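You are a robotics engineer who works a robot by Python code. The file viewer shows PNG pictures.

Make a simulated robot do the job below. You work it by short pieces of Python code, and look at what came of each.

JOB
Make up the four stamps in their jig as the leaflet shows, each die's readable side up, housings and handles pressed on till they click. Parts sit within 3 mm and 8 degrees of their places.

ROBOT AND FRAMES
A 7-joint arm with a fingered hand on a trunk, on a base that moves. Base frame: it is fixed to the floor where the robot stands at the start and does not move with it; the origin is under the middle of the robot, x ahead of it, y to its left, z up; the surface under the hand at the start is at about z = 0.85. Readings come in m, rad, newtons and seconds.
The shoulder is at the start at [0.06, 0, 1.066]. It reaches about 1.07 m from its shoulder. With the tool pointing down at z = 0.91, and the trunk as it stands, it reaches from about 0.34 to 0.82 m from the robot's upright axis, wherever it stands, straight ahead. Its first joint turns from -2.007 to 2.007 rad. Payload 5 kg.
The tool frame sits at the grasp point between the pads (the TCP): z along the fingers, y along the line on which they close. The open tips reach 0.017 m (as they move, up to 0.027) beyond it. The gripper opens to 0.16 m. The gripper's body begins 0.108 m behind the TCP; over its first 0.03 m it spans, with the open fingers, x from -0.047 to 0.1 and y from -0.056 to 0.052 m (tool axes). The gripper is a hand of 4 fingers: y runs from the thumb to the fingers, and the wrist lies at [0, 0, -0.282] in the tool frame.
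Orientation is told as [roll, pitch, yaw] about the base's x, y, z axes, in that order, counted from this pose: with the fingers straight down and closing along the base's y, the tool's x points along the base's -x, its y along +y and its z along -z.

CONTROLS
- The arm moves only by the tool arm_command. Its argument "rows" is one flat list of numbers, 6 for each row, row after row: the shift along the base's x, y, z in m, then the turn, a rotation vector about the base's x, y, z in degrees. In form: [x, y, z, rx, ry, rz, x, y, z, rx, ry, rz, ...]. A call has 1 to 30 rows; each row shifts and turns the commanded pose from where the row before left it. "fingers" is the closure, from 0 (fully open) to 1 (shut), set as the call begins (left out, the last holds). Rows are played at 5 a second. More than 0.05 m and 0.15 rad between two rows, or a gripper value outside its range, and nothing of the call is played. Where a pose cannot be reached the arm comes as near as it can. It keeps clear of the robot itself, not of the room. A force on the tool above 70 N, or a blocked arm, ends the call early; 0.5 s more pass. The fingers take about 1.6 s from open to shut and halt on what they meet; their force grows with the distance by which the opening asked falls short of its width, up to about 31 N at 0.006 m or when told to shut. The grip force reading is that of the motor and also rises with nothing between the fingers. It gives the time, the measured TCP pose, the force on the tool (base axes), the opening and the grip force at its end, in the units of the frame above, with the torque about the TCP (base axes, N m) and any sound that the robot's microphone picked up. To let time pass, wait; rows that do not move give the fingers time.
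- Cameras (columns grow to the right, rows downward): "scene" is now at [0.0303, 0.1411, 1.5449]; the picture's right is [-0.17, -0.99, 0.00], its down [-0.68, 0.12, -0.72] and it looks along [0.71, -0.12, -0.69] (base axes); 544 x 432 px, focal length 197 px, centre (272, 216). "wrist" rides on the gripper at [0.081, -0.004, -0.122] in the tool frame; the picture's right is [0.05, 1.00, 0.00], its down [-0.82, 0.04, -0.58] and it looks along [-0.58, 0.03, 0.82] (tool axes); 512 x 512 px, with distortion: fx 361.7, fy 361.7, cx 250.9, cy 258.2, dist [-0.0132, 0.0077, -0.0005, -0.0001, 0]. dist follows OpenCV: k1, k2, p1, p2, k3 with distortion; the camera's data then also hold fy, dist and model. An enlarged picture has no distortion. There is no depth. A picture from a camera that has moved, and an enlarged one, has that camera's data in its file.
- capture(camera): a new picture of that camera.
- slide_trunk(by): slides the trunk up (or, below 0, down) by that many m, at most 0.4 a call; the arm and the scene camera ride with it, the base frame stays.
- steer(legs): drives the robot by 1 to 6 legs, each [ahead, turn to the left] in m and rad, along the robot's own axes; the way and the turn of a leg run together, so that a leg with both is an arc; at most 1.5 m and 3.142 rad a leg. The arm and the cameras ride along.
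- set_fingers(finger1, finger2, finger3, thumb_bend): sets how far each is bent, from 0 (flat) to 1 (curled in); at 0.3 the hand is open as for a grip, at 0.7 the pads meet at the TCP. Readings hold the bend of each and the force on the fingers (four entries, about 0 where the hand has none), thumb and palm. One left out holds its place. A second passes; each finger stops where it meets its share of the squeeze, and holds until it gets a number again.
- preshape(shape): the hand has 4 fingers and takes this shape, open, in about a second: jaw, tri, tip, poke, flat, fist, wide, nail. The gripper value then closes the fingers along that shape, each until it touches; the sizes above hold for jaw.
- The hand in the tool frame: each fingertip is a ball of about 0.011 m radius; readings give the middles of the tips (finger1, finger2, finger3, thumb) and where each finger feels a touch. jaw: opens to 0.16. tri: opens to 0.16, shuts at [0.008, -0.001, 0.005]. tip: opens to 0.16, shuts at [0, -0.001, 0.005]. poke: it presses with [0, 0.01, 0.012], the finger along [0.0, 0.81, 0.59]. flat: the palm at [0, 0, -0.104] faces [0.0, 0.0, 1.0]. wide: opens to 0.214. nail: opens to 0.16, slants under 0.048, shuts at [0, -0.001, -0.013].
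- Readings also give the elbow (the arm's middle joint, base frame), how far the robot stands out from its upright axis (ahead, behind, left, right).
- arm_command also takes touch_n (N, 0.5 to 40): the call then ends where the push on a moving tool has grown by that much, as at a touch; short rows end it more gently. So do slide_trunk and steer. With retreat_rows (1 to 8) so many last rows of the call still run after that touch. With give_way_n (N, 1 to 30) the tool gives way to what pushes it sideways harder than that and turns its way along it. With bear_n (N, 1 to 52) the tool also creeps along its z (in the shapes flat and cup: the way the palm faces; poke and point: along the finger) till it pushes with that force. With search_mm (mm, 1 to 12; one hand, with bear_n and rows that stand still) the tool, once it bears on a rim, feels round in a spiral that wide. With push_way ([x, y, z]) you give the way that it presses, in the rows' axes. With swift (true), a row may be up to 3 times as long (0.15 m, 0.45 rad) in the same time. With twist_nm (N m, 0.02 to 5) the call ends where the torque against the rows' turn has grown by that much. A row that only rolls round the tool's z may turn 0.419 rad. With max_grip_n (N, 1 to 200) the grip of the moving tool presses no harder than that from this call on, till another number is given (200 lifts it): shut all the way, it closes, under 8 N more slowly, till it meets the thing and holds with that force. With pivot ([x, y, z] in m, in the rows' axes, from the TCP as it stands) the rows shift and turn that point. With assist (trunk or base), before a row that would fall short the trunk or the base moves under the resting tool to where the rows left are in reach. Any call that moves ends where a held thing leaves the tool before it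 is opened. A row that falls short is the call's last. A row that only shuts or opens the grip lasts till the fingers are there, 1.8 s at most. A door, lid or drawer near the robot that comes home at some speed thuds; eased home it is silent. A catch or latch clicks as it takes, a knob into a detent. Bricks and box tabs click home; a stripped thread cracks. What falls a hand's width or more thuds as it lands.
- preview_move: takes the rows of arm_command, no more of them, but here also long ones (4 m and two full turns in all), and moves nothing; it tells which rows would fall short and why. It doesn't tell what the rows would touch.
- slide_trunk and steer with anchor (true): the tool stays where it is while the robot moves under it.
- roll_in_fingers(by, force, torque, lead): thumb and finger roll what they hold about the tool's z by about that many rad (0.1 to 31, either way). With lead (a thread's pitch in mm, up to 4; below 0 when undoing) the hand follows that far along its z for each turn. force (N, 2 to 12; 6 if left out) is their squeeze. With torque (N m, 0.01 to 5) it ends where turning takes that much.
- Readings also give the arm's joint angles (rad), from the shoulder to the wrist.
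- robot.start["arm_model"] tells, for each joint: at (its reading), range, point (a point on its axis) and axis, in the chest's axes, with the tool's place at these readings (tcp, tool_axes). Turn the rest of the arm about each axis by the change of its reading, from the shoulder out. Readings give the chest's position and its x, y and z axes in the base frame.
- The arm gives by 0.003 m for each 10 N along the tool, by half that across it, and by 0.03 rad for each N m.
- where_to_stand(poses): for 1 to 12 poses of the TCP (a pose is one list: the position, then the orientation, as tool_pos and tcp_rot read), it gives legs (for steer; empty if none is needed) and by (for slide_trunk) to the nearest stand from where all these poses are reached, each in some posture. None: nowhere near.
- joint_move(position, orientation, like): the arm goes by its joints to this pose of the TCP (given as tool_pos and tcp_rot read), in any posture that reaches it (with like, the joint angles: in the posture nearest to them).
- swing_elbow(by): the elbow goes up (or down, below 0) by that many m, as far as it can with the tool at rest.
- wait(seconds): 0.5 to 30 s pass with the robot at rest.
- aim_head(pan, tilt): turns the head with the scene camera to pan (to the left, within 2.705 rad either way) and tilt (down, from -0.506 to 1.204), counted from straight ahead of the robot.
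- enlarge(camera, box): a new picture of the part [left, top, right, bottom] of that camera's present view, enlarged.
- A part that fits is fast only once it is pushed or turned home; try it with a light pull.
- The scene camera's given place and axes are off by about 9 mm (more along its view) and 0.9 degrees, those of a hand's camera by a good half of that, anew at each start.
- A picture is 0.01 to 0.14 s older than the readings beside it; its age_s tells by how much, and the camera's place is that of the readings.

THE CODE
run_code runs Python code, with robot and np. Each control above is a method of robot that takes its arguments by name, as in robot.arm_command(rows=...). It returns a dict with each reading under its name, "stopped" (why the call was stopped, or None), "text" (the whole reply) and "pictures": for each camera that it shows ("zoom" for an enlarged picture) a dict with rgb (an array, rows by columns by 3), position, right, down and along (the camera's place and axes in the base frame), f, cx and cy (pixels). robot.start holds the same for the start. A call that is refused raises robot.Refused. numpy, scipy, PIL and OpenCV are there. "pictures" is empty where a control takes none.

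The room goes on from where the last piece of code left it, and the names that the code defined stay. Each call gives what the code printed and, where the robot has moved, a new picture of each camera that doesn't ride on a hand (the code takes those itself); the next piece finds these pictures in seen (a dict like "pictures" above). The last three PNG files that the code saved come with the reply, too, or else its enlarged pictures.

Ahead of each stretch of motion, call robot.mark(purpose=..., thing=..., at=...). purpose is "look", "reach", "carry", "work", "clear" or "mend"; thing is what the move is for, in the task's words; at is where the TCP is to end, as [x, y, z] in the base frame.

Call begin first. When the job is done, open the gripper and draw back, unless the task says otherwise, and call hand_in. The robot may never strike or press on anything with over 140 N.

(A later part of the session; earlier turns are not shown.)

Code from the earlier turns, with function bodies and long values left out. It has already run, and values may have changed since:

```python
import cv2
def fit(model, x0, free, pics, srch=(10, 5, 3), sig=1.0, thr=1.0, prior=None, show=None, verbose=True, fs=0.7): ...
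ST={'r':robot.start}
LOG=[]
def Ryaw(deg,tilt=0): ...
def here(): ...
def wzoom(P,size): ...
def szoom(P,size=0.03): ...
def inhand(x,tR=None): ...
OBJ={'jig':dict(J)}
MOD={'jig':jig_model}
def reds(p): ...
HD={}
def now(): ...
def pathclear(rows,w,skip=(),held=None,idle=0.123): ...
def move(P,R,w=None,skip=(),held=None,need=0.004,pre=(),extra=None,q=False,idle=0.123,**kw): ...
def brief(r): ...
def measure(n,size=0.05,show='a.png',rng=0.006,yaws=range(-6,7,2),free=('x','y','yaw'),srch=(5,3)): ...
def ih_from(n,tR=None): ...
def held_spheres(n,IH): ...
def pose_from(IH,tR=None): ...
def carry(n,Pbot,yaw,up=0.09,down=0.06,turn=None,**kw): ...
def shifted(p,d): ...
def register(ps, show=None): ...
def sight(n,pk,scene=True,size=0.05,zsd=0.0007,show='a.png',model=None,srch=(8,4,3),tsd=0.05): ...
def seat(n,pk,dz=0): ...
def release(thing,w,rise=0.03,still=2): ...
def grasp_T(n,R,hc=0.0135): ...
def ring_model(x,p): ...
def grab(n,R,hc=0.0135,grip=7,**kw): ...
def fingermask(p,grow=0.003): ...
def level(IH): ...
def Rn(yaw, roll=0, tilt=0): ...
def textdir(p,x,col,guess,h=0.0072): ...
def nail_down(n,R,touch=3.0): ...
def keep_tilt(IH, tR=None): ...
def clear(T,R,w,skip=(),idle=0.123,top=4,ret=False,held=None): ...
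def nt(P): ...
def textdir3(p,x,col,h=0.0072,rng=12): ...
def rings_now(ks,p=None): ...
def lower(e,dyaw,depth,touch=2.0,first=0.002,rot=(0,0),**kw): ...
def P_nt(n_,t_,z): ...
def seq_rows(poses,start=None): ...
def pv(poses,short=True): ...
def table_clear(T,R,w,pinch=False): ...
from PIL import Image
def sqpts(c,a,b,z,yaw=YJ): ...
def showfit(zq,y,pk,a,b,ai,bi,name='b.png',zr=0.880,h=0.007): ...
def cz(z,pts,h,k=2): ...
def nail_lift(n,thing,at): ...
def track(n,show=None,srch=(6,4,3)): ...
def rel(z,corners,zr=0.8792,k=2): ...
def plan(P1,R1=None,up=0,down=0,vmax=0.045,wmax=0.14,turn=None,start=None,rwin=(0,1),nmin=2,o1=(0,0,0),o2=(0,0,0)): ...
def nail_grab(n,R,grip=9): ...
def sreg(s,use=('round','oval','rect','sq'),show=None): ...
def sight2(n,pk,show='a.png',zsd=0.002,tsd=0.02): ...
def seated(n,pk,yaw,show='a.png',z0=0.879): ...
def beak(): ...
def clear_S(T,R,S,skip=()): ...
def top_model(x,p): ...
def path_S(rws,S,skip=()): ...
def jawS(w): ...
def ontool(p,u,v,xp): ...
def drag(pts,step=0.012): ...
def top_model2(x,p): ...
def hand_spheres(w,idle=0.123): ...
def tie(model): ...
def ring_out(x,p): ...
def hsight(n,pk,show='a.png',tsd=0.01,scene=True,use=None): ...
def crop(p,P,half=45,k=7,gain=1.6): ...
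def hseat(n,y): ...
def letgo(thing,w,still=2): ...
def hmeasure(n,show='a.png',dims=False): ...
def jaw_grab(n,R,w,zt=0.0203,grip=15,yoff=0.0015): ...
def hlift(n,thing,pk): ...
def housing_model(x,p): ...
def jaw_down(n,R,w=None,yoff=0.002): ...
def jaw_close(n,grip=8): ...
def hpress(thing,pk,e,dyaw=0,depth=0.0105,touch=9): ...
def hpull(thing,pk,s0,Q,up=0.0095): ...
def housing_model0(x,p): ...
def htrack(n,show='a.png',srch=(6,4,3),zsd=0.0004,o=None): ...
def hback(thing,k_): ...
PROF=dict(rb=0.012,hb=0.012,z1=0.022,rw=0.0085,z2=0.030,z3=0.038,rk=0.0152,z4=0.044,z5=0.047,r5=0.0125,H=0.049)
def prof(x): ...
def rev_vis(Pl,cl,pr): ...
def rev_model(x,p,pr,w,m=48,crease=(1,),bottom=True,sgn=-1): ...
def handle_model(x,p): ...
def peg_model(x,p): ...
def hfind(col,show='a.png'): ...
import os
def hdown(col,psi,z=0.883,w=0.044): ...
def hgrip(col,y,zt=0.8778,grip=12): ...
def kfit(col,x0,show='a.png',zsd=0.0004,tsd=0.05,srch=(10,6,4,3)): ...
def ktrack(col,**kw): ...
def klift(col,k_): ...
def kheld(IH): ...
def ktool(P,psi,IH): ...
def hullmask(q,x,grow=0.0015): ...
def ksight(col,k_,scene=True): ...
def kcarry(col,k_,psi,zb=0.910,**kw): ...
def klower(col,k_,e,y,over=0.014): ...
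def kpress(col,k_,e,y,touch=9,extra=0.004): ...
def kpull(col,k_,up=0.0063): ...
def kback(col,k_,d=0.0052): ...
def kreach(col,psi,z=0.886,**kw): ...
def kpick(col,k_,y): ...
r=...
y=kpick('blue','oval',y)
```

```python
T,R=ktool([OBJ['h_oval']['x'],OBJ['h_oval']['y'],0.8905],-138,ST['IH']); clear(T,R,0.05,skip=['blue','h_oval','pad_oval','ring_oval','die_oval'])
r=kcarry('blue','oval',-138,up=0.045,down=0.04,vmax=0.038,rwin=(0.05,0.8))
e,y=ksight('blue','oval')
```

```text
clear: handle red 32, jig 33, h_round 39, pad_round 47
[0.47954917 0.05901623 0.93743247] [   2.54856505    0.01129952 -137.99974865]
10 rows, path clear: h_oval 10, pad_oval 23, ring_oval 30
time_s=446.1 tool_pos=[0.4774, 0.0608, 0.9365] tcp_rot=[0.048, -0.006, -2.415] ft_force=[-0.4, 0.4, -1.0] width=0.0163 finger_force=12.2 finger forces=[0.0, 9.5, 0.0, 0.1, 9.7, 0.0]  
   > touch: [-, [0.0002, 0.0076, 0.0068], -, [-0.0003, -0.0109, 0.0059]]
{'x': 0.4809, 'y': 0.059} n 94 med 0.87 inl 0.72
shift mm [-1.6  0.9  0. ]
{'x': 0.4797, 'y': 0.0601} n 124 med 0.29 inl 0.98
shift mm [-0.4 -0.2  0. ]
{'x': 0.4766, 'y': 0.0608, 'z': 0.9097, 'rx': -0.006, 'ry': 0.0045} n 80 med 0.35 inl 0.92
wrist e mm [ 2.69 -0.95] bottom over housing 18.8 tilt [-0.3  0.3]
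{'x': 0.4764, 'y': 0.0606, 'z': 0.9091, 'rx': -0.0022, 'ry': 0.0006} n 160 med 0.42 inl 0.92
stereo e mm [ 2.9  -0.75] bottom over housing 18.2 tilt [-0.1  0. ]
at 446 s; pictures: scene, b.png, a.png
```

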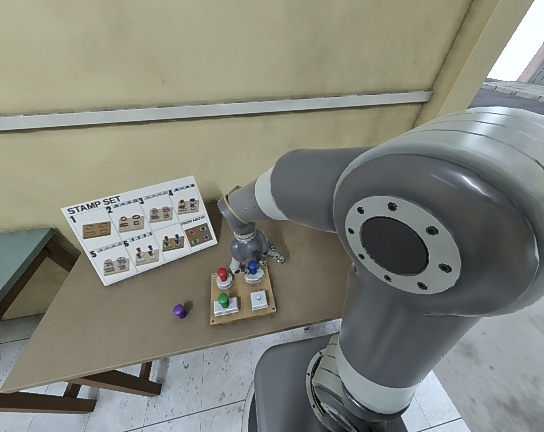

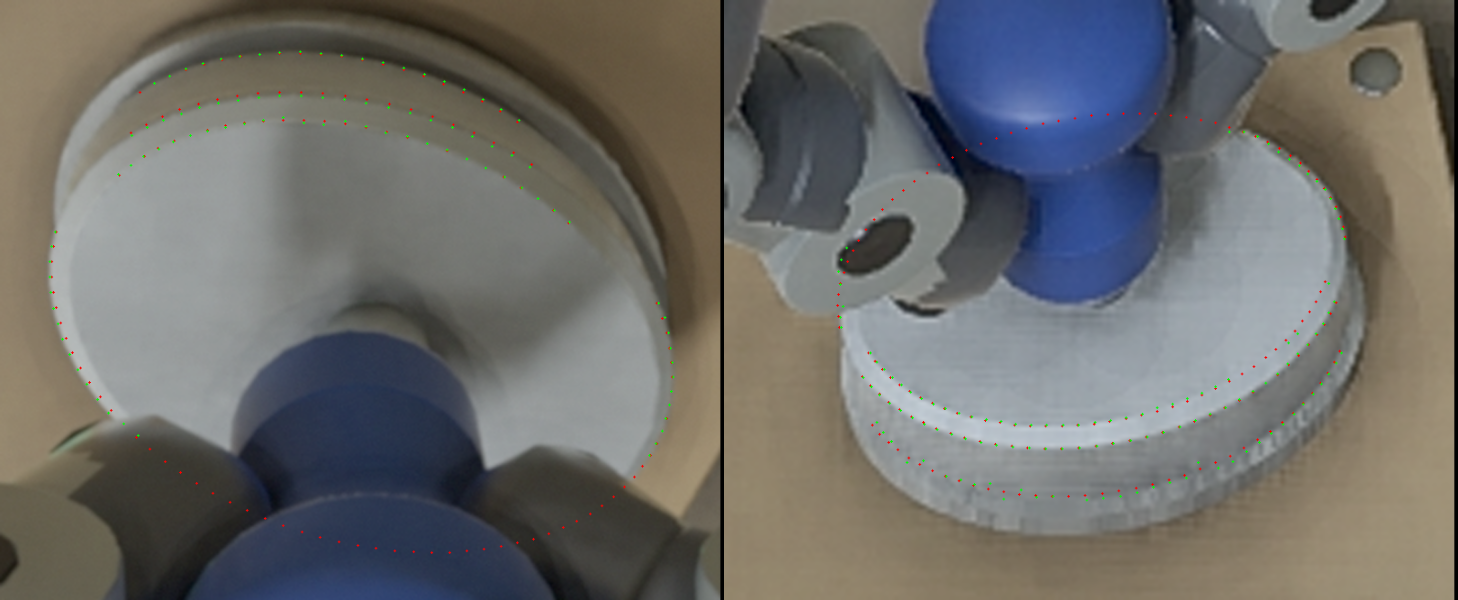

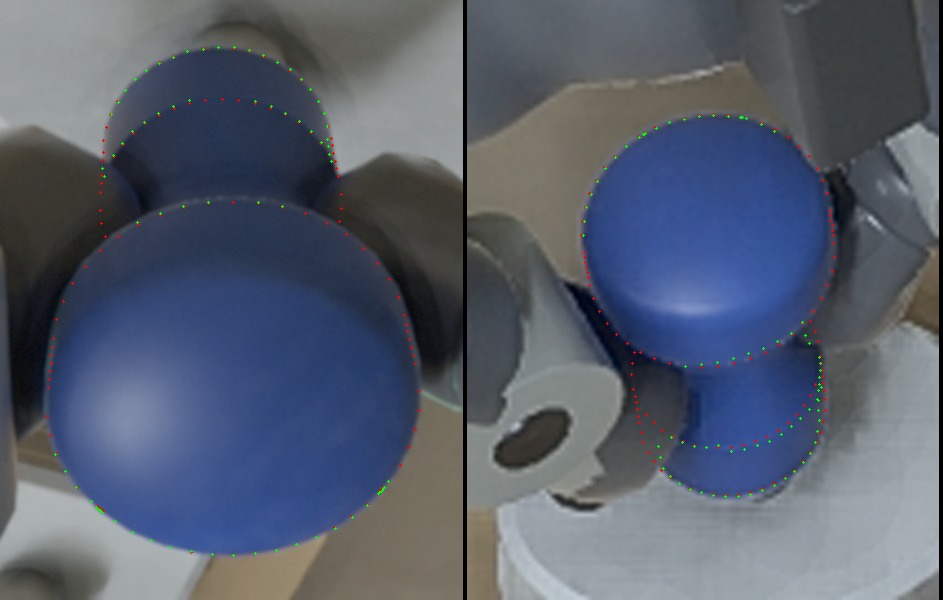

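```python
e,y=klower('blue','oval',e*0.85,y)
```

```text
in hand [ 0.2 -2.  28. ] rot [  2.2   1.6 138.2]
time_s=447.0 tool_pos=[0.481, 0.0595, 0.9331] tcp_rot=[0.047, -0.007, -2.414] ft_force=[0.8, 0.2, -0.4] width=0.0163 finger_force=12.0 finger forces=[0.0, 9.5, 0.1, 0.1, 9.7, 0.0]  
   > touch: [-, [0.0006, 0.0075, 0.007], -, [0.0002, -0.011, 0.0052]]
{'x': 0.4797, 'y': 0.0605} n 94 med 0.62 inl 0.71
shift mm [-0.4 -0.6  0. ]
{'x': 0.4797, 'y': 0.0601} n 127 med 0.28 inl 0.97
shift mm [-0.4 -0.2  0. ]
{'x': 0.4796, 'y': 0.0594, 'z': 0.904, 'rx': -0.0035, 'ry': 0.0039} n 81 med 0.32 inl 0.9
wrist e mm [-0.28  0.41] bottom over housing 13.1 tilt [-0.2  0.2]
{'x': 0.4797, 'y': 0.0596, 'z': 0.9045, 'rx': -0.0072, 'ry': 0.01} n 164 med 0.34 inl 0.95
stereo e mm [-0.41  0.25] bottom over housing 13.6 tilt [-0.4  0.6]
at 447 s; pictures: scene, b.png, a.png
```

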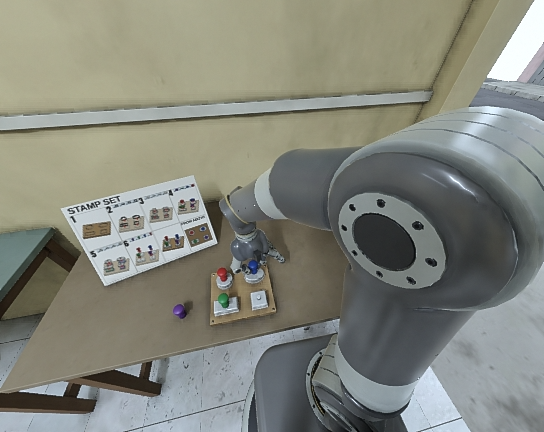

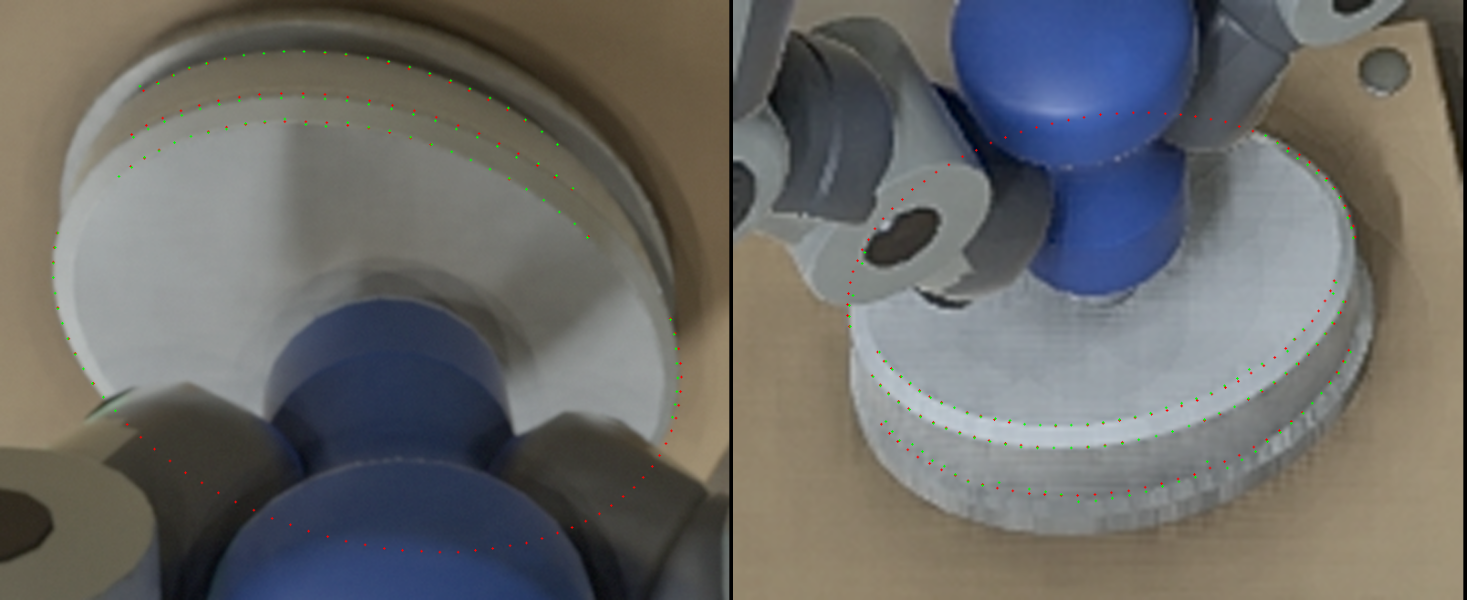

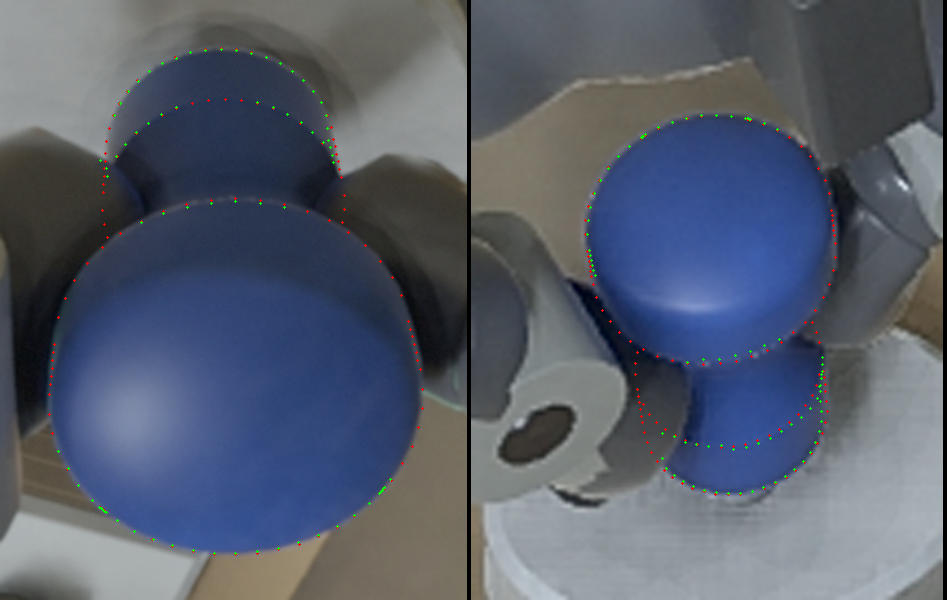

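```python
r=kpress('blue','oval',e*0.8,y)
e,y=ksight('blue','oval')
```

```text
in hand [ 0.7 -2.  26.9] rot [  1.8   1.9 138.3]
time_s=449.8 tool_pos=[0.4807, 0.0596, 0.9185] tcp_rot=[0.046, -0.005, -2.414] ft_force=[-0.3, -0.2, 3.0] width=0.0165 finger_force=11.9 finger forces=[0.0, 11.2, 0.1, 0.1, 11.2, 0.1] STOP: stopped in row 10: the force on the tool changed by as much as was ask
   > touch: [-, [0.0001, 0.0086, 0.0071], -, [-0.0003, -0.0109, 0.0043]]
   > heard: snap
[[0.0296, 0.0953, 0.0054], [0.0006, 0.0163, 0.0062], [-0.0301, 0.0988, 0.0037], [0.0002, -0.0204, 0.0025]]
{'x': 0.4809, 'y': 0.0587} n 93 med 1.01 inl 0.68
shift mm [-1.6  1.2  0. ]
{'x': 0.48, 'y': 0.0604} n 118 med 0.23 inl 0.95
shift mm [-0.7 -0.5  0. ]
{'x': 0.4791, 'y': 0.0599, 'z': 0.8911, 'rx': 0.0001, 'ry': -0.0008} n 77 med 0.34 inl 0.95
wrist e mm [ 0.26 -0.05] bottom over housing 0.2 tilt [ 0. -0.]
{'x': 0.4791, 'y': 0.06, 'z': 0.8913, 'rx': -0.0003, 'ry': 0.0007} n 156 med 0.46 inl 0.94
stereo e mm [ 0.18 -0.15] bottom over housing 0.4 tilt [-0.  0.]
at 450 s; pictures: scene, b.png, a.png
```

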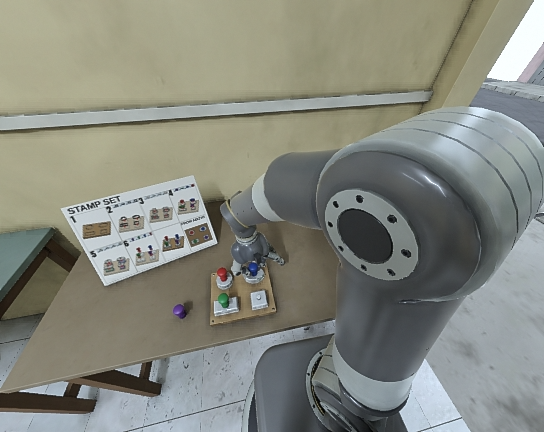

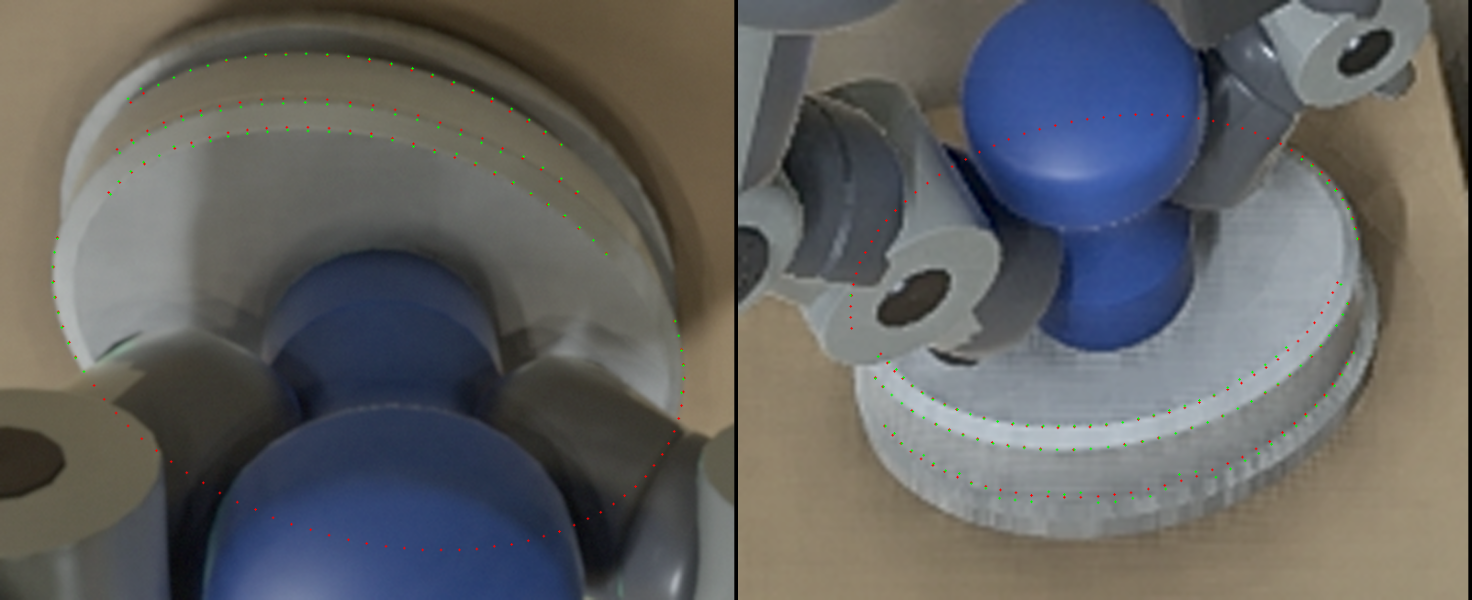

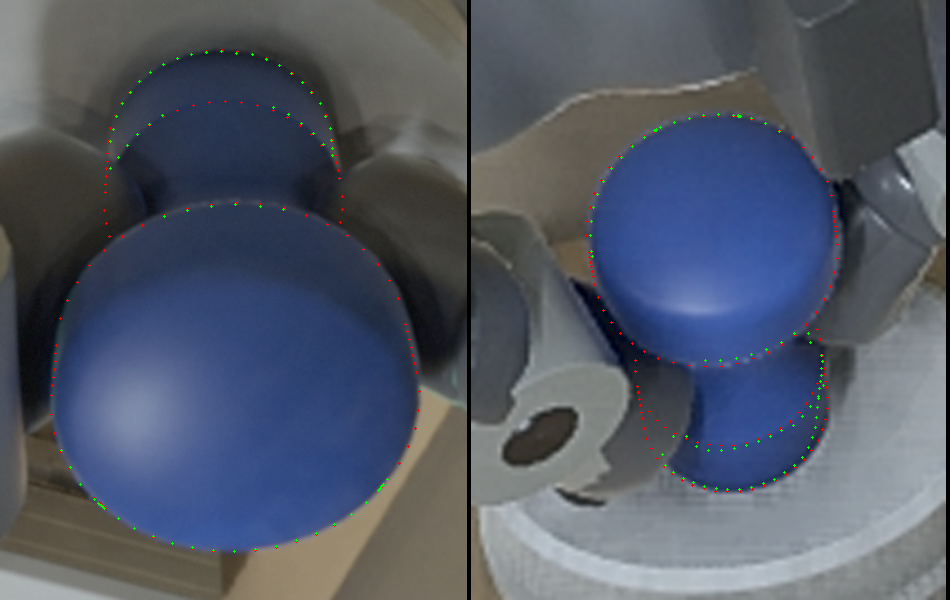

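```python
r=kpull('blue','oval',up=0.005)
```

```text
time_s=450.7 tool_pos=[0.4802, 0.0585, 0.9234] tcp_rot=[0.046, -0.005, -2.414] ft_force=[1.0, -0.1, -0.7] width=0.0165 finger_force=11.8 finger forces=[0.0, 10.0, 0.0, 0.1, 10.3, 0.0]  
   > touch: [-, [-0.0004, 0.0078, 0.0072], -, [0.0002, -0.0111, 0.0049]]
at 451 s; pictures: scene, c.png
```

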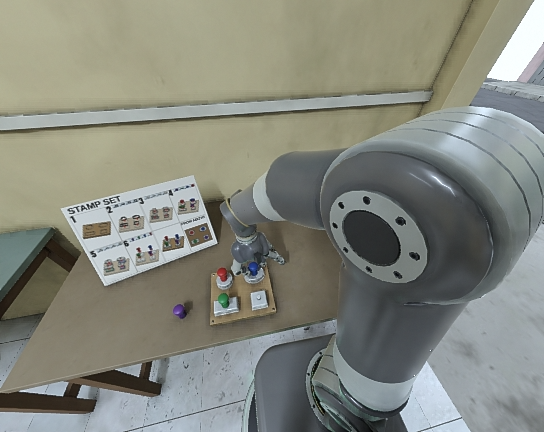

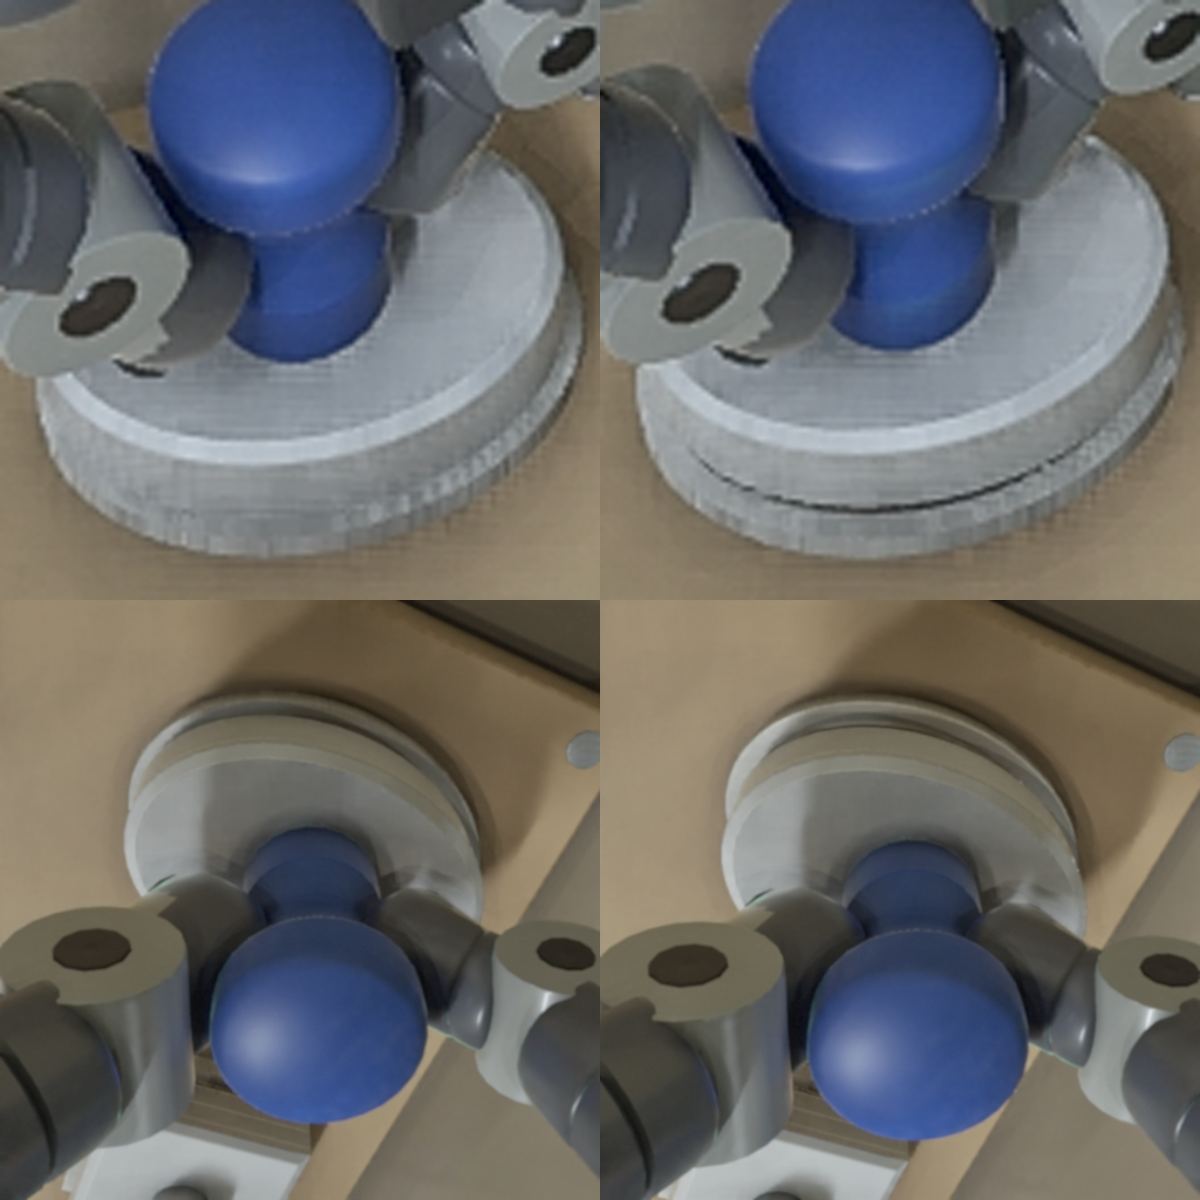

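```python
e,y=kback('blue','oval',d=0.0057)
HD['blue']=np.array([OBJ['h_oval']['x'],OBJ['h_oval']['y'],0.9405])
for psi in (-80,-90,-100,-110,-200,-215):
    print(psi,end=' '); clear(np.r_[HD['purple'][:2],0.8775],Ryaw(psi,0),0.056,skip=['purple'],idle=0.123)
for psi in (-120,-130,-140,-150,-159):
    print(psi,end=' '); clear(np.r_[OBJ['h_sq']['x'],OBJ['h_sq']['y'],0.917],Ryaw(psi,0),0.05,skip=['purple','h_sq','pad_sq','die_sq','ring_sq'],idle=0.123)
```

```text
time_s=452.2 tool_pos=[0.48, 0.0606, 0.9191] tcp_rot=[0.046, -0.005, -2.414] ft_force=[0.9, -0.2, 1.5] width=0.0165 finger_force=11.8 finger forces=[0.1, 10.5, 0.1, 0.0, 10.5, 0.1] STOP: stopped in row 3: the force on the tool changed by as much as was aske
   > touch: [-, [0.0002, 0.0081, 0.0072], -, [-0.0007, -0.0109, 0.0047]]
{'x': 0.4805, 'y': 0.0596} n 92 med 0.97 inl 0.73
shift mm [-1.1  0.3  0. ]
{'x': 0.4801, 'y': 0.0603} n 119 med 0.27 inl 0.97
shift mm [-0.7 -0.4  0. ]
{'x': 0.4795, 'y': 0.0601, 'z': 0.8914, 'rx': -0.0015, 'ry': -0.0015} n 80 med 0.32 inl 0.99
wrist e mm [-0.17 -0.25] bottom over housing 0.5 tilt [-0.1 -0.1]
{'x': 0.4794, 'y': 0.0601, 'z': 0.8912, 'rx': 0.0008, 'ry': -0.0025} n 163 med 0.38 inl 0.93
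stereo e mm [-0.11 -0.2 ] bottom over housing 0.3 tilt [ 0.  -0.1]
-80 clear: jig 33, h_round 56, ring_round 59, die_round 62
-90 clear: jig 19, h_round 36, ring_round 41, pad_round 44
-100 clear: jig 6, h_round 16, ring_round 21, pad_round 24
-110 clear: jig -3, h_round 1, ring_round 8, pad_round 9
-200 clear: jig -6, h_rect 7, ring_rect 13, die_rect 18
-215 clear: jig 5, h_rect 32, ring_rect 38, die_rect 43
-120 clear: h_oval 21, pad_oval 28, ring_oval 30, handle blue 31
-130 clear: h_rect 32, jig 33, h_oval 34, handle green 39
-140 clear: h_rect 30, handle green 33, jig 33, pad_rect 37
-150 clear: handle green 29, h_rect 29, jig 33, pad_rect 36
-159 clear: handle green 27, h_rect 28, jig 33, pad_rect 35
at 452 s; pictures: scene, b.png, a.png
```

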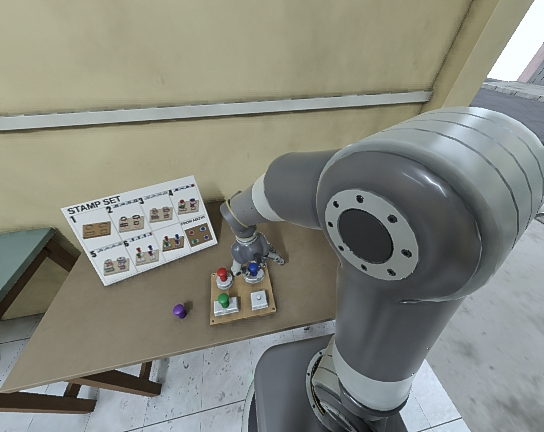

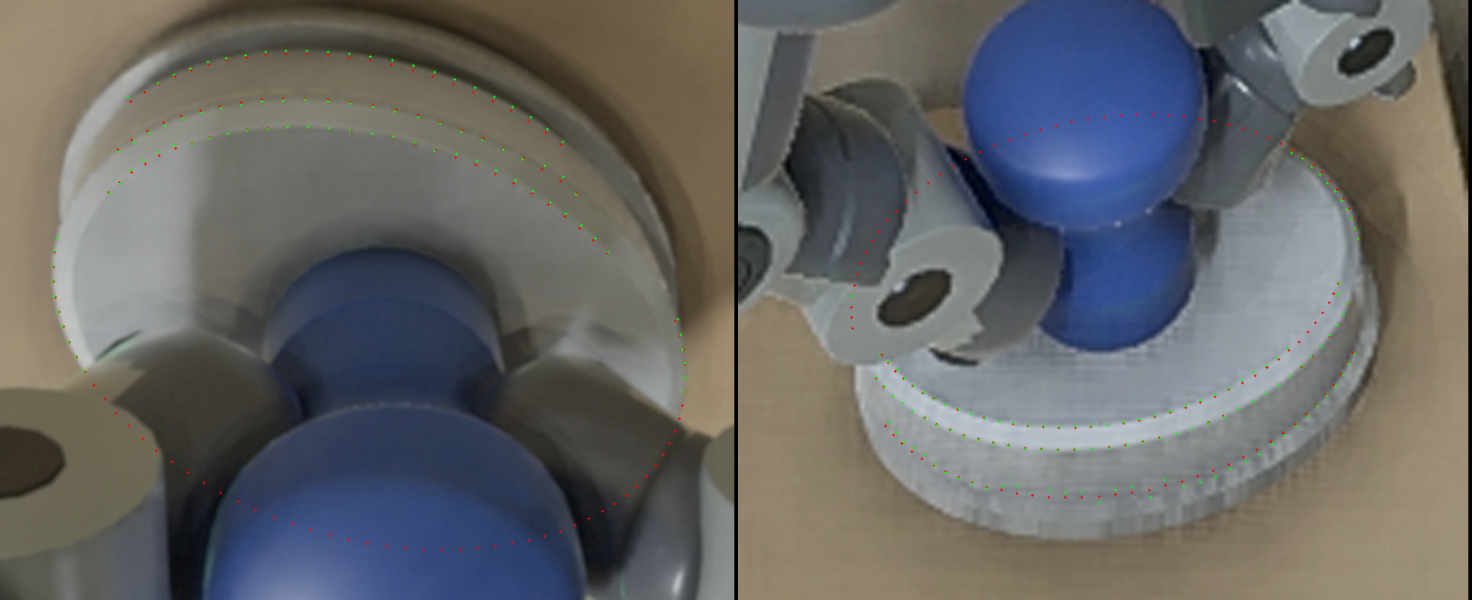

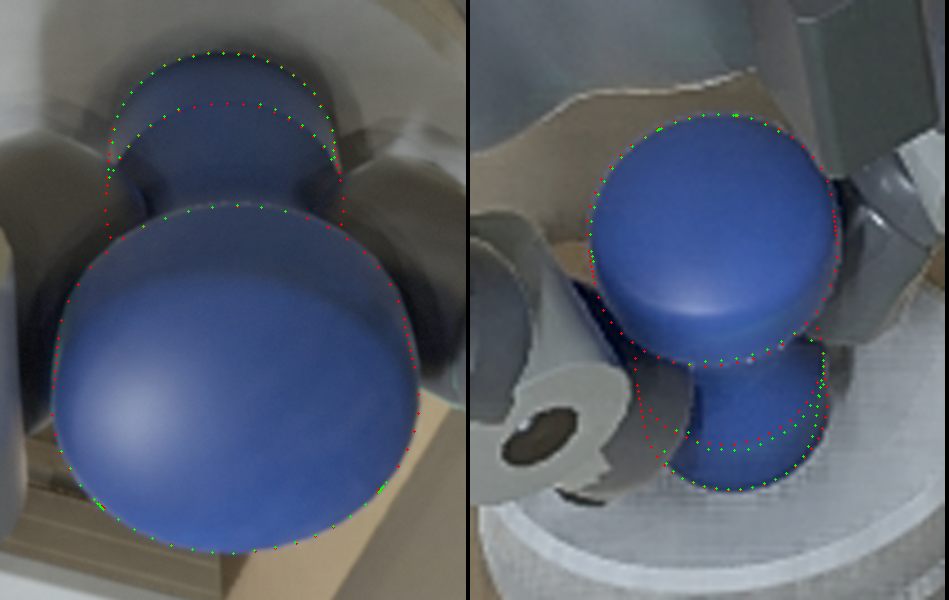

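```python
letgo('blue handle',0.056)
R=Ryaw(-82,0); T=np.r_[HD['purple'][:2],0.886]+R@[0,0.0012,0]; pre=[0,0,0.01,0,0,0, 0,0,0.022,0,0,0]; t,Ra=now(); best=None
for up,down,o2 in [(0.06,0.15,(-0.01,0.012,0)),(0.07,0.17,(-0.01,0.012,0)),(0.08,0.19,(-0.008,0.01,0))]:
    rows,Ps=plan(T,R,start=(t+[0,0,0.032],Ra),up=up,down=down,o2=o2,rwin=(0.15,0.8),vmax=0.04); c=pathclear(pre+rows,0.056); print('top',Ps[:,2].max().round(3))
    if best is None and c>0.009: best=dict(up=up,down=down,o2=o2)
print(best)
r=kreach('purple',-82,pre=pre,rwin=(0.15,0.8),vmax=0.04,**best)
y=hfind('purple'); print(r['fingertips']); ih=inhand(dict(y,yaw=0))
```

```text
time_s=453.7 tool_pos=[0.4801, 0.0607, 0.9188] tcp_rot=[0.045, -0.008, -2.413] ft_force=[0.4, -0.7, -0.3] width=0.056 finger_force=0.0 finger forces=[0.0, 0.0, 0.1, 0.0, 0.1, 0.1]  
   > mean force: [-0.06, -0.07, 0.82]
14 rows, path clear: handle purple 10, handle blue 11, h_oval 15
top 0.998
14 rows, path clear: handle purple 10, handle blue 11, h_oval 15
top 1.008
15 rows, path clear: handle purple 10, handle blue 11, h_oval 15
top 1.02
{'up': 0.06, 'down': 0.15, 'o2': (-0.01, 0.012, 0)}
14 rows, path clear: handle purple 10, handle blue 11, h_oval 15
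time_s=456.9 tool_pos=[0.318, 0.2666, 0.8869] tcp_rot=[0.004, 0.003, -1.426] ft_force=[-0.6, 0.2, -0.1] width=0.056 finger_force=0.0 finger forces=[0.0, 0.0, 0.0, 0.0, 0.0, 0.0]  
{'x': 0.3177, 'y': 0.2653, 'z': 0.8496} n 127 med 0.34 inl 0.93
moved mm [1.9 0.6] read-cam [-0.3  1.7  0.6]
[[0.03, 0.1237, -0.0148], [0.0, 0.0394, 0.006], [-0.0294, 0.1239, -0.0139], [0.0002, -0.0403, 0.0035]]
in hand [ 0.3 -0.7 36.7] rot [-0.3  0.2 81.6]
at 457 s; pictures: scene, a.png
```

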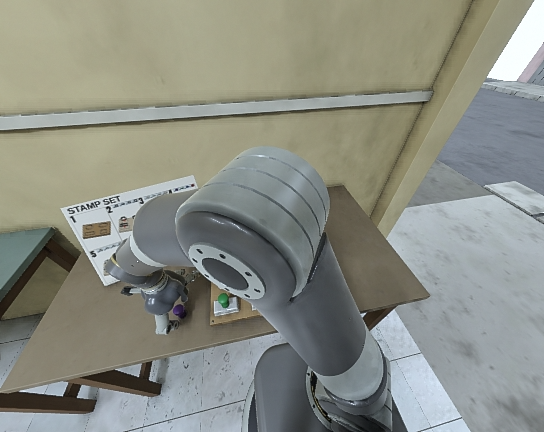

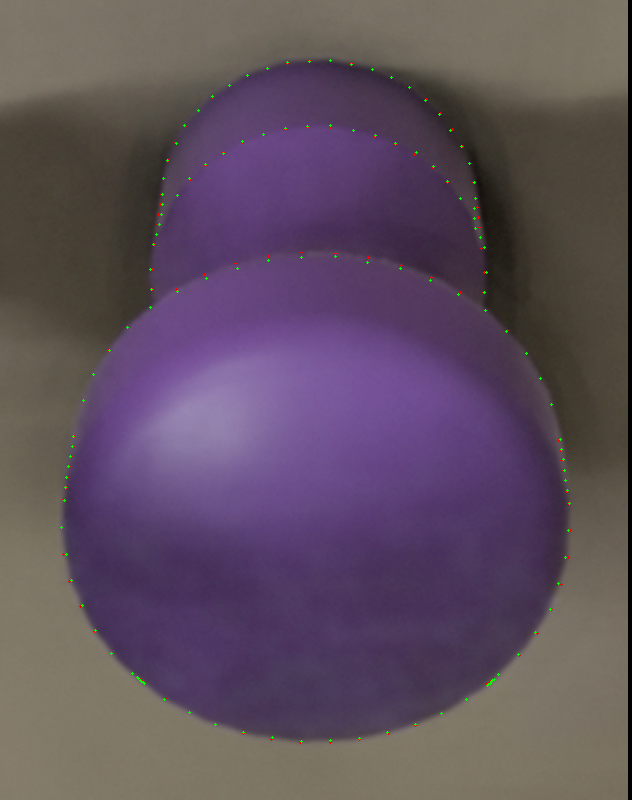

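```python
y=kpick('purple','sq',y)
```

```text
time_s=458.0 tool_pos=[0.3184, 0.2644, 0.8778] tcp_rot=[0.006, 0.005, -1.426] ft_force=[-0.3, 1.1, -0.6] width=0.0294 finger_force=0.1 finger forces=[0.0, 0.0, 0.1, 0.0, 0.1, 0.0]  
[[0.03, 0.1237, -0.0142], [0.0, 0.0233, 0.0054], [-0.0294, 0.1239, -0.0139], [-0.0002, -0.0271, 0.0045]]
time_s=459.3 tool_pos=[0.3184, 0.2644, 0.8779] tcp_rot=[0.006, 0.005, -1.426] ft_force=[0.1, 0.1, -0.7] width=0.0165 finger_force=12.4 finger forces=[0.1, 9.4, 0.1, 0.0, 9.6, 0.0]  
   > mean force: [0.15, -0.14, 0.15]
   > touch: [-, [0.0003, 0.0085, 0.0076], -, [0.0009, -0.0112, 0.0049]]
[[0.0301, 0.1091, -0.0029], [0.0002, 0.0158, 0.0061], [-0.0301, 0.1091, -0.0031], [-0.0007, -0.0207, 0.0041]]
{'x': 0.3168, 'y': 0.2652, 'z': 0.8499, 'rx': 0.0053, 'ry': 0.0438} n 87 med 0.34 inl 0.97
in hand [ 0.2 -2.2 27.6] rot [-0.   2.7 81.5]
time_s=460.4 tool_pos=[0.318, 0.2656, 0.9007] tcp_rot=[0.005, 0.008, -1.426] ft_force=[-0.1, 0.0, -0.7] width=0.0159 finger_force=12.0 finger forces=[0.0, 9.5, 0.0, 0.0, 9.5, 0.0]  
   > touch: [-, [0.0005, 0.0081, 0.0075], -, [0.0001, -0.0119, 0.0045]]
[[0.0297, 0.1, 0.0028], [0.0002, 0.0158, 0.0061], [-0.0301, 0.1069, -0.0011], [0.0005, -0.0206, 0.0046]]
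{'x': 0.3159, 'y': 0.2648, 'z': 0.8729, 'rx': 0.0082, 'ry': 0.0447} n 88 med 0.28 inl 1.0
in hand [ 0.3 -2.  27.9] rot [ 0.   2.8 81.5]
at 460 s; pictures: scene, b.png, a.png
```

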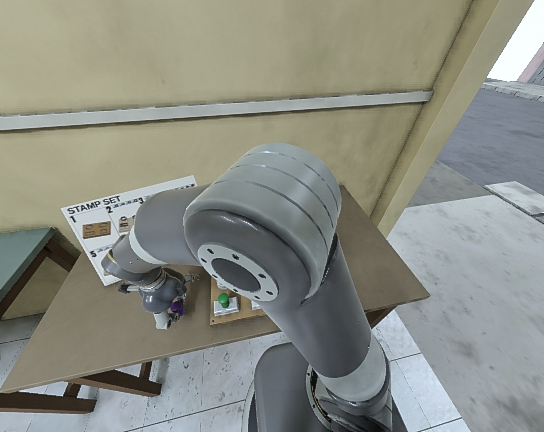

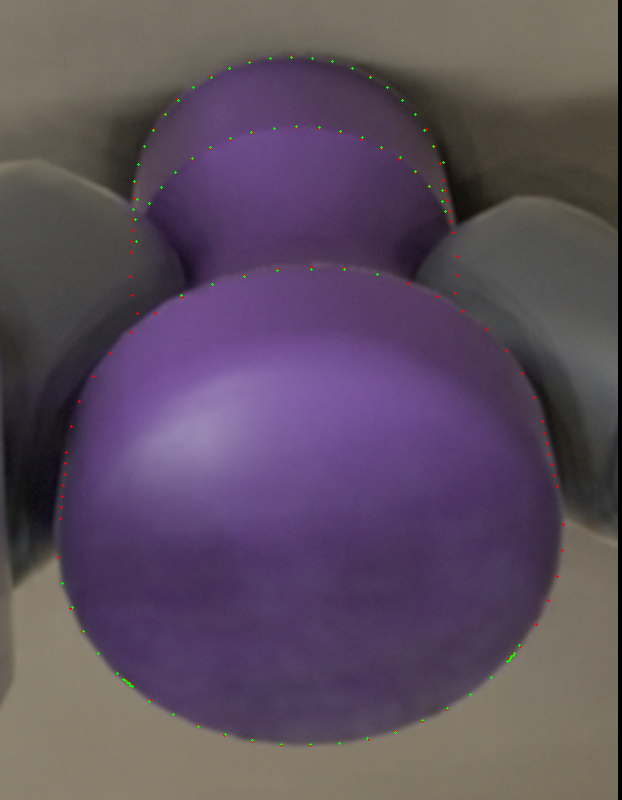

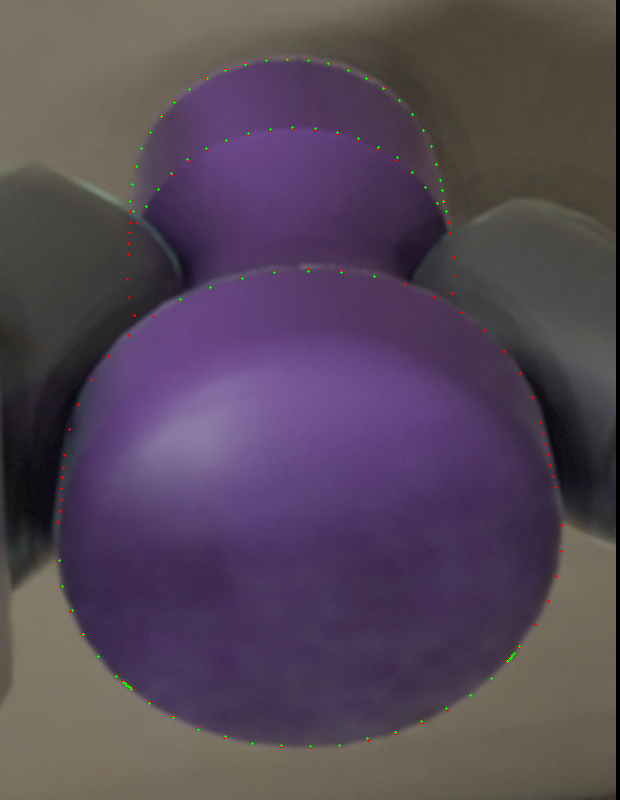

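```python
T,R=ktool([OBJ['h_sq']['x'],OBJ['h_sq']['y'],0.910],-140,ST['IH']); best=None
for up,down in [(0.11,0.08),(0.13,0.09),(0.15,0.1),(0.17,0.12)]:
    rows,Ps=plan(T,R,start=now(),up=up,down=down,rwin=(0.15,0.8),vmax=0.038); c=pathclear(rows,0.017,skip=['purple','h_sq'],held=kheld(ST['IH'])); print('top',Ps[:,2].max().round(3))
    if best is None and c>0.015: best=dict(up=up,down=down)
print(best)
r=kcarry('purple','sq',-140,rwin=(0.15,0.8),vmax=0.038,**best)
e,y=ksight('purple','sq')
```

```text
12 rows, path clear: handle red 14, handle green 19, pad_sq 24
top 0.992
12 rows, path clear: handle red 23, pad_sq 23, handle green 29
top 1.002
13 rows, path clear: pad_sq 23, ring_sq 30, handle red 33
top 1.013
13 rows, path clear: pad_sq 24, ring_sq 30, die_sq 36
top 1.028
{'up': 0.13, 'down': 0.09}
[0.39571854 0.02327587 0.93792019] [   2.77075001   -0.46028671 -140.01113167]
12 rows, path clear: h_sq 10, handle red 23, pad_sq 23
time_s=463.3 tool_pos=[0.3963, 0.0211, 0.9374] tcp_rot=[0.048, -0.006, -2.447] ft_force=[0.2, -0.6, 0.4] width=0.0159 finger_force=12.0 finger forces=[0.0, 9.4, 0.0, 0.0, 9.4, 0.0]  
   > touch: [-, [0.0002, 0.0075, 0.0068], -, [0.0013, -0.0119, 0.0054]]
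{'x': 0.3943, 'y': 0.0234} n 65 med 0.34 inl 0.94
shift mm [1.1 0.4 0. ]
{'x': 0.3957, 'y': 0.0237} n 98 med 0.17 inl 0.99
shift mm [-0.3  0.1  0. ]
{'x': 0.3983, 'y': 0.0233, 'z': 0.9096, 'rx': -0.0019, 'ry': -0.0001} n 80 med 0.36 inl 0.94
wrist e mm [-3.    0.51] bottom over housing 18.7 tilt [-0.1 -0. ]
{'x': 0.3984, 'y': 0.0234, 'z': 0.9099, 'rx': -0.0023, 'ry': 0.002} n 125 med 0.43 inl 0.81
stereo e mm [-3.08  0.39] bottom over housing 19.0 tilt [-0.1  0.1]
at 463 s; pictures: scene, b.png, a.png
```

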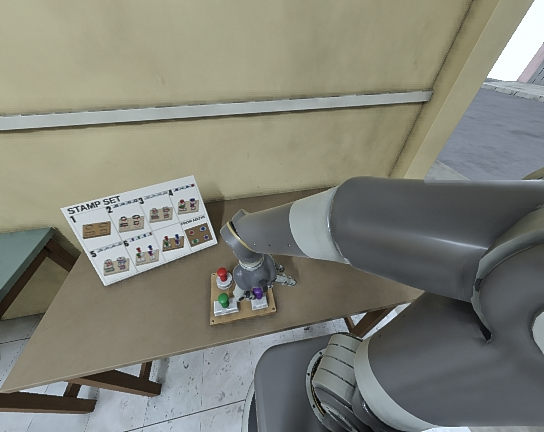

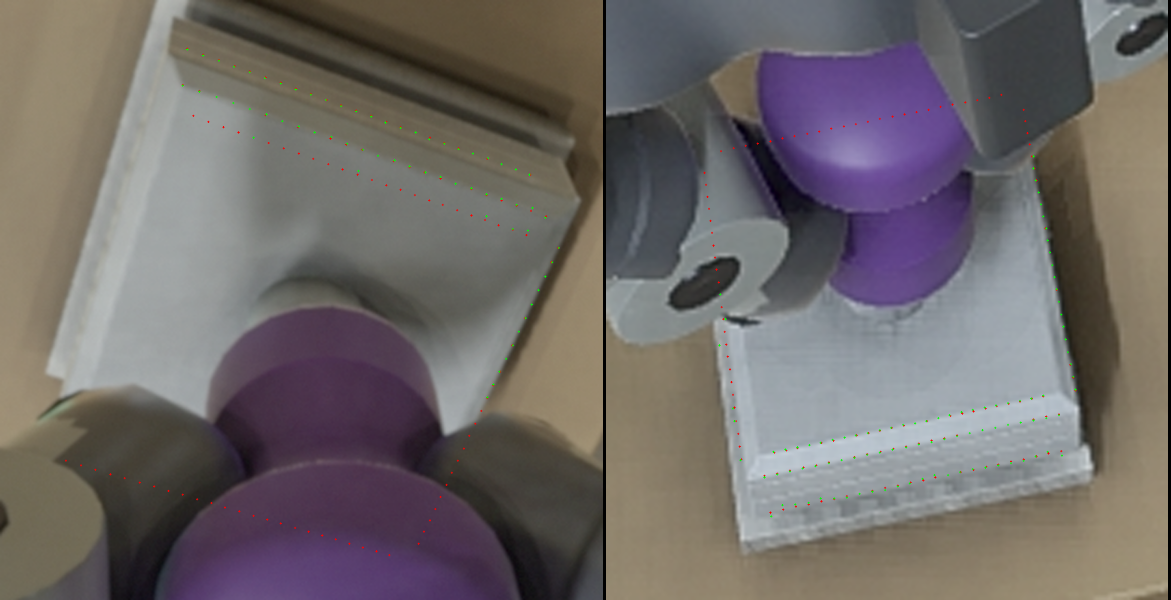

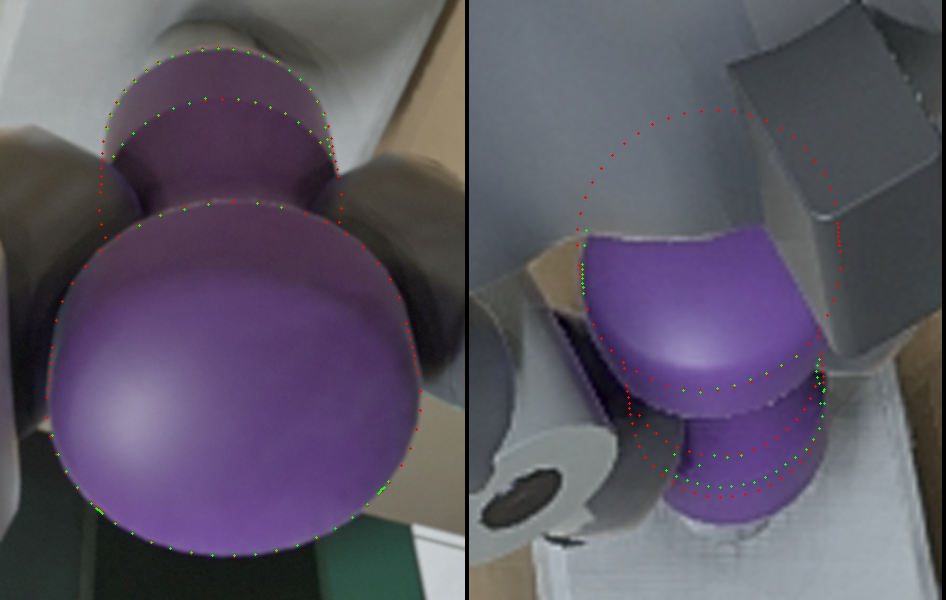

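```python
def ksight2(col,k_):
    nn='h_'+k_; H=dict(OBJ[nn],z=0.8755,sg=0,sb=0); c=np.array([H['x'],H['y'],0.8909]); x=pose_from(ST['IH'],here()); x0=dict(PROF,col=col,yaw=0,**{k:x[k] for k in ('x','y','z','rx','ry')})
    z=fingermask(wzoom(c+[0,0,0.015],0.052),0.001); s=szoom(c+[0,0,0.012],0.04); s['reading']=LOG[-1]; fingermask(s,0.001); ims=[]
    def hfit(q,H0,xh,srch):
        m0=q['mask']; q['mask']=hullmask(q,xh,0.003); h=fit(MOD[nn],H0,['x','y'],[q],srch=srch,thr=0.7,show='t.png'); ims.append(np.array(Image.open('t.png').convert('RGB'))); q['mask']=m0
        d=np.array([H['x']-h['x'],H['y']-h['y'],0]); print('shift mm',(d*1000).round(1)); return shifted(q,d),d
    yw=fit(handle_model,x0,['x','y','z','rx','ry'],[z],srch=(8,5,3),thr=1,prior={'z':(x0['z'],0.0002),'rx':(x0['rx'],0.03),'ry':(x0['ry'],0.03)},verbose=False)
    sq,ds=hfit(s,dict(H,x=H['x']+0.0004),x0,(2,2))
    ys=fit(handle_model,yw,['x','y'],[sq],srch=(8,5,3),thr=1.5); d0=np.array([ys['x']-yw['x'],ys['y']-yw['y']]); print('scene e mm',((c[:2]-[ys['x'],ys['y']])*1000).round(2),'wrist shift guess',(d0*1000).round(1))
    zq,dw=hfit(z,dict(H,x=H['x']-d0[0],y=H['y']-d0[1]),yw,(4,3,3))
    os.remove('t.png'); Image.fromarray(np.hstack([cv2.resize(i,(int(i.shape[1]*600/i.shape[0]),600)) for i in ims[::-1]])).save('b.png')
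    yw=dict(yw,x=yw['x']+dw[0],y=yw['y']+dw[1]); print('wrist e mm',((c[:2]-[yw['x'],yw['y']])*1000).round(2))
    y=fit(handle_model,yw,['x','y','z','rx','ry'],[zq,sq],srch=(5,3,3),thr=1,show='a.png'); e=c[:2]-[y['x'],y['y']]
    print('stereo e mm',(e*1000).round(2),'bottom over housing',round((y['z']-c[2])*1000,1),'tilt',np.degrees([y['rx'],y['ry']]).round(1))
    t,R=here(); ST['tR']=(t+dw,R); ST['pics']=[zq,sq]; ST['y']=y; return e,y
ksight1=ksight; ksight=ksight2
e,y=ksight('purple','sq')
```

```text
{'x': 0.3957, 'y': 0.0237} n 99 med 0.18 inl 0.99
shift mm [-0.3  0.1  0. ]
{'x': 0.3952, 'y': 0.0223} n 53 med 0.67 inl 0.89
scene e mm [0.1 1.5] wrist shift guess [-2.  -0.6]
{'x': 0.3971, 'y': 0.0245} n 86 med 0.55 inl 0.88
shift mm [-1.7 -0.7  0. ]
wrist e mm [-0.21  1.57]
{'x': 0.3954, 'y': 0.0223, 'z': 0.9097, 'rx': 0.0004, 'ry': 0.0031} n 135 med 0.45 inl 0.96
stereo e mm [-0.11  1.52] bottom over housing 18.8 tilt [0.  0.2]
at 463 s; pictures: b.png, a.png
```

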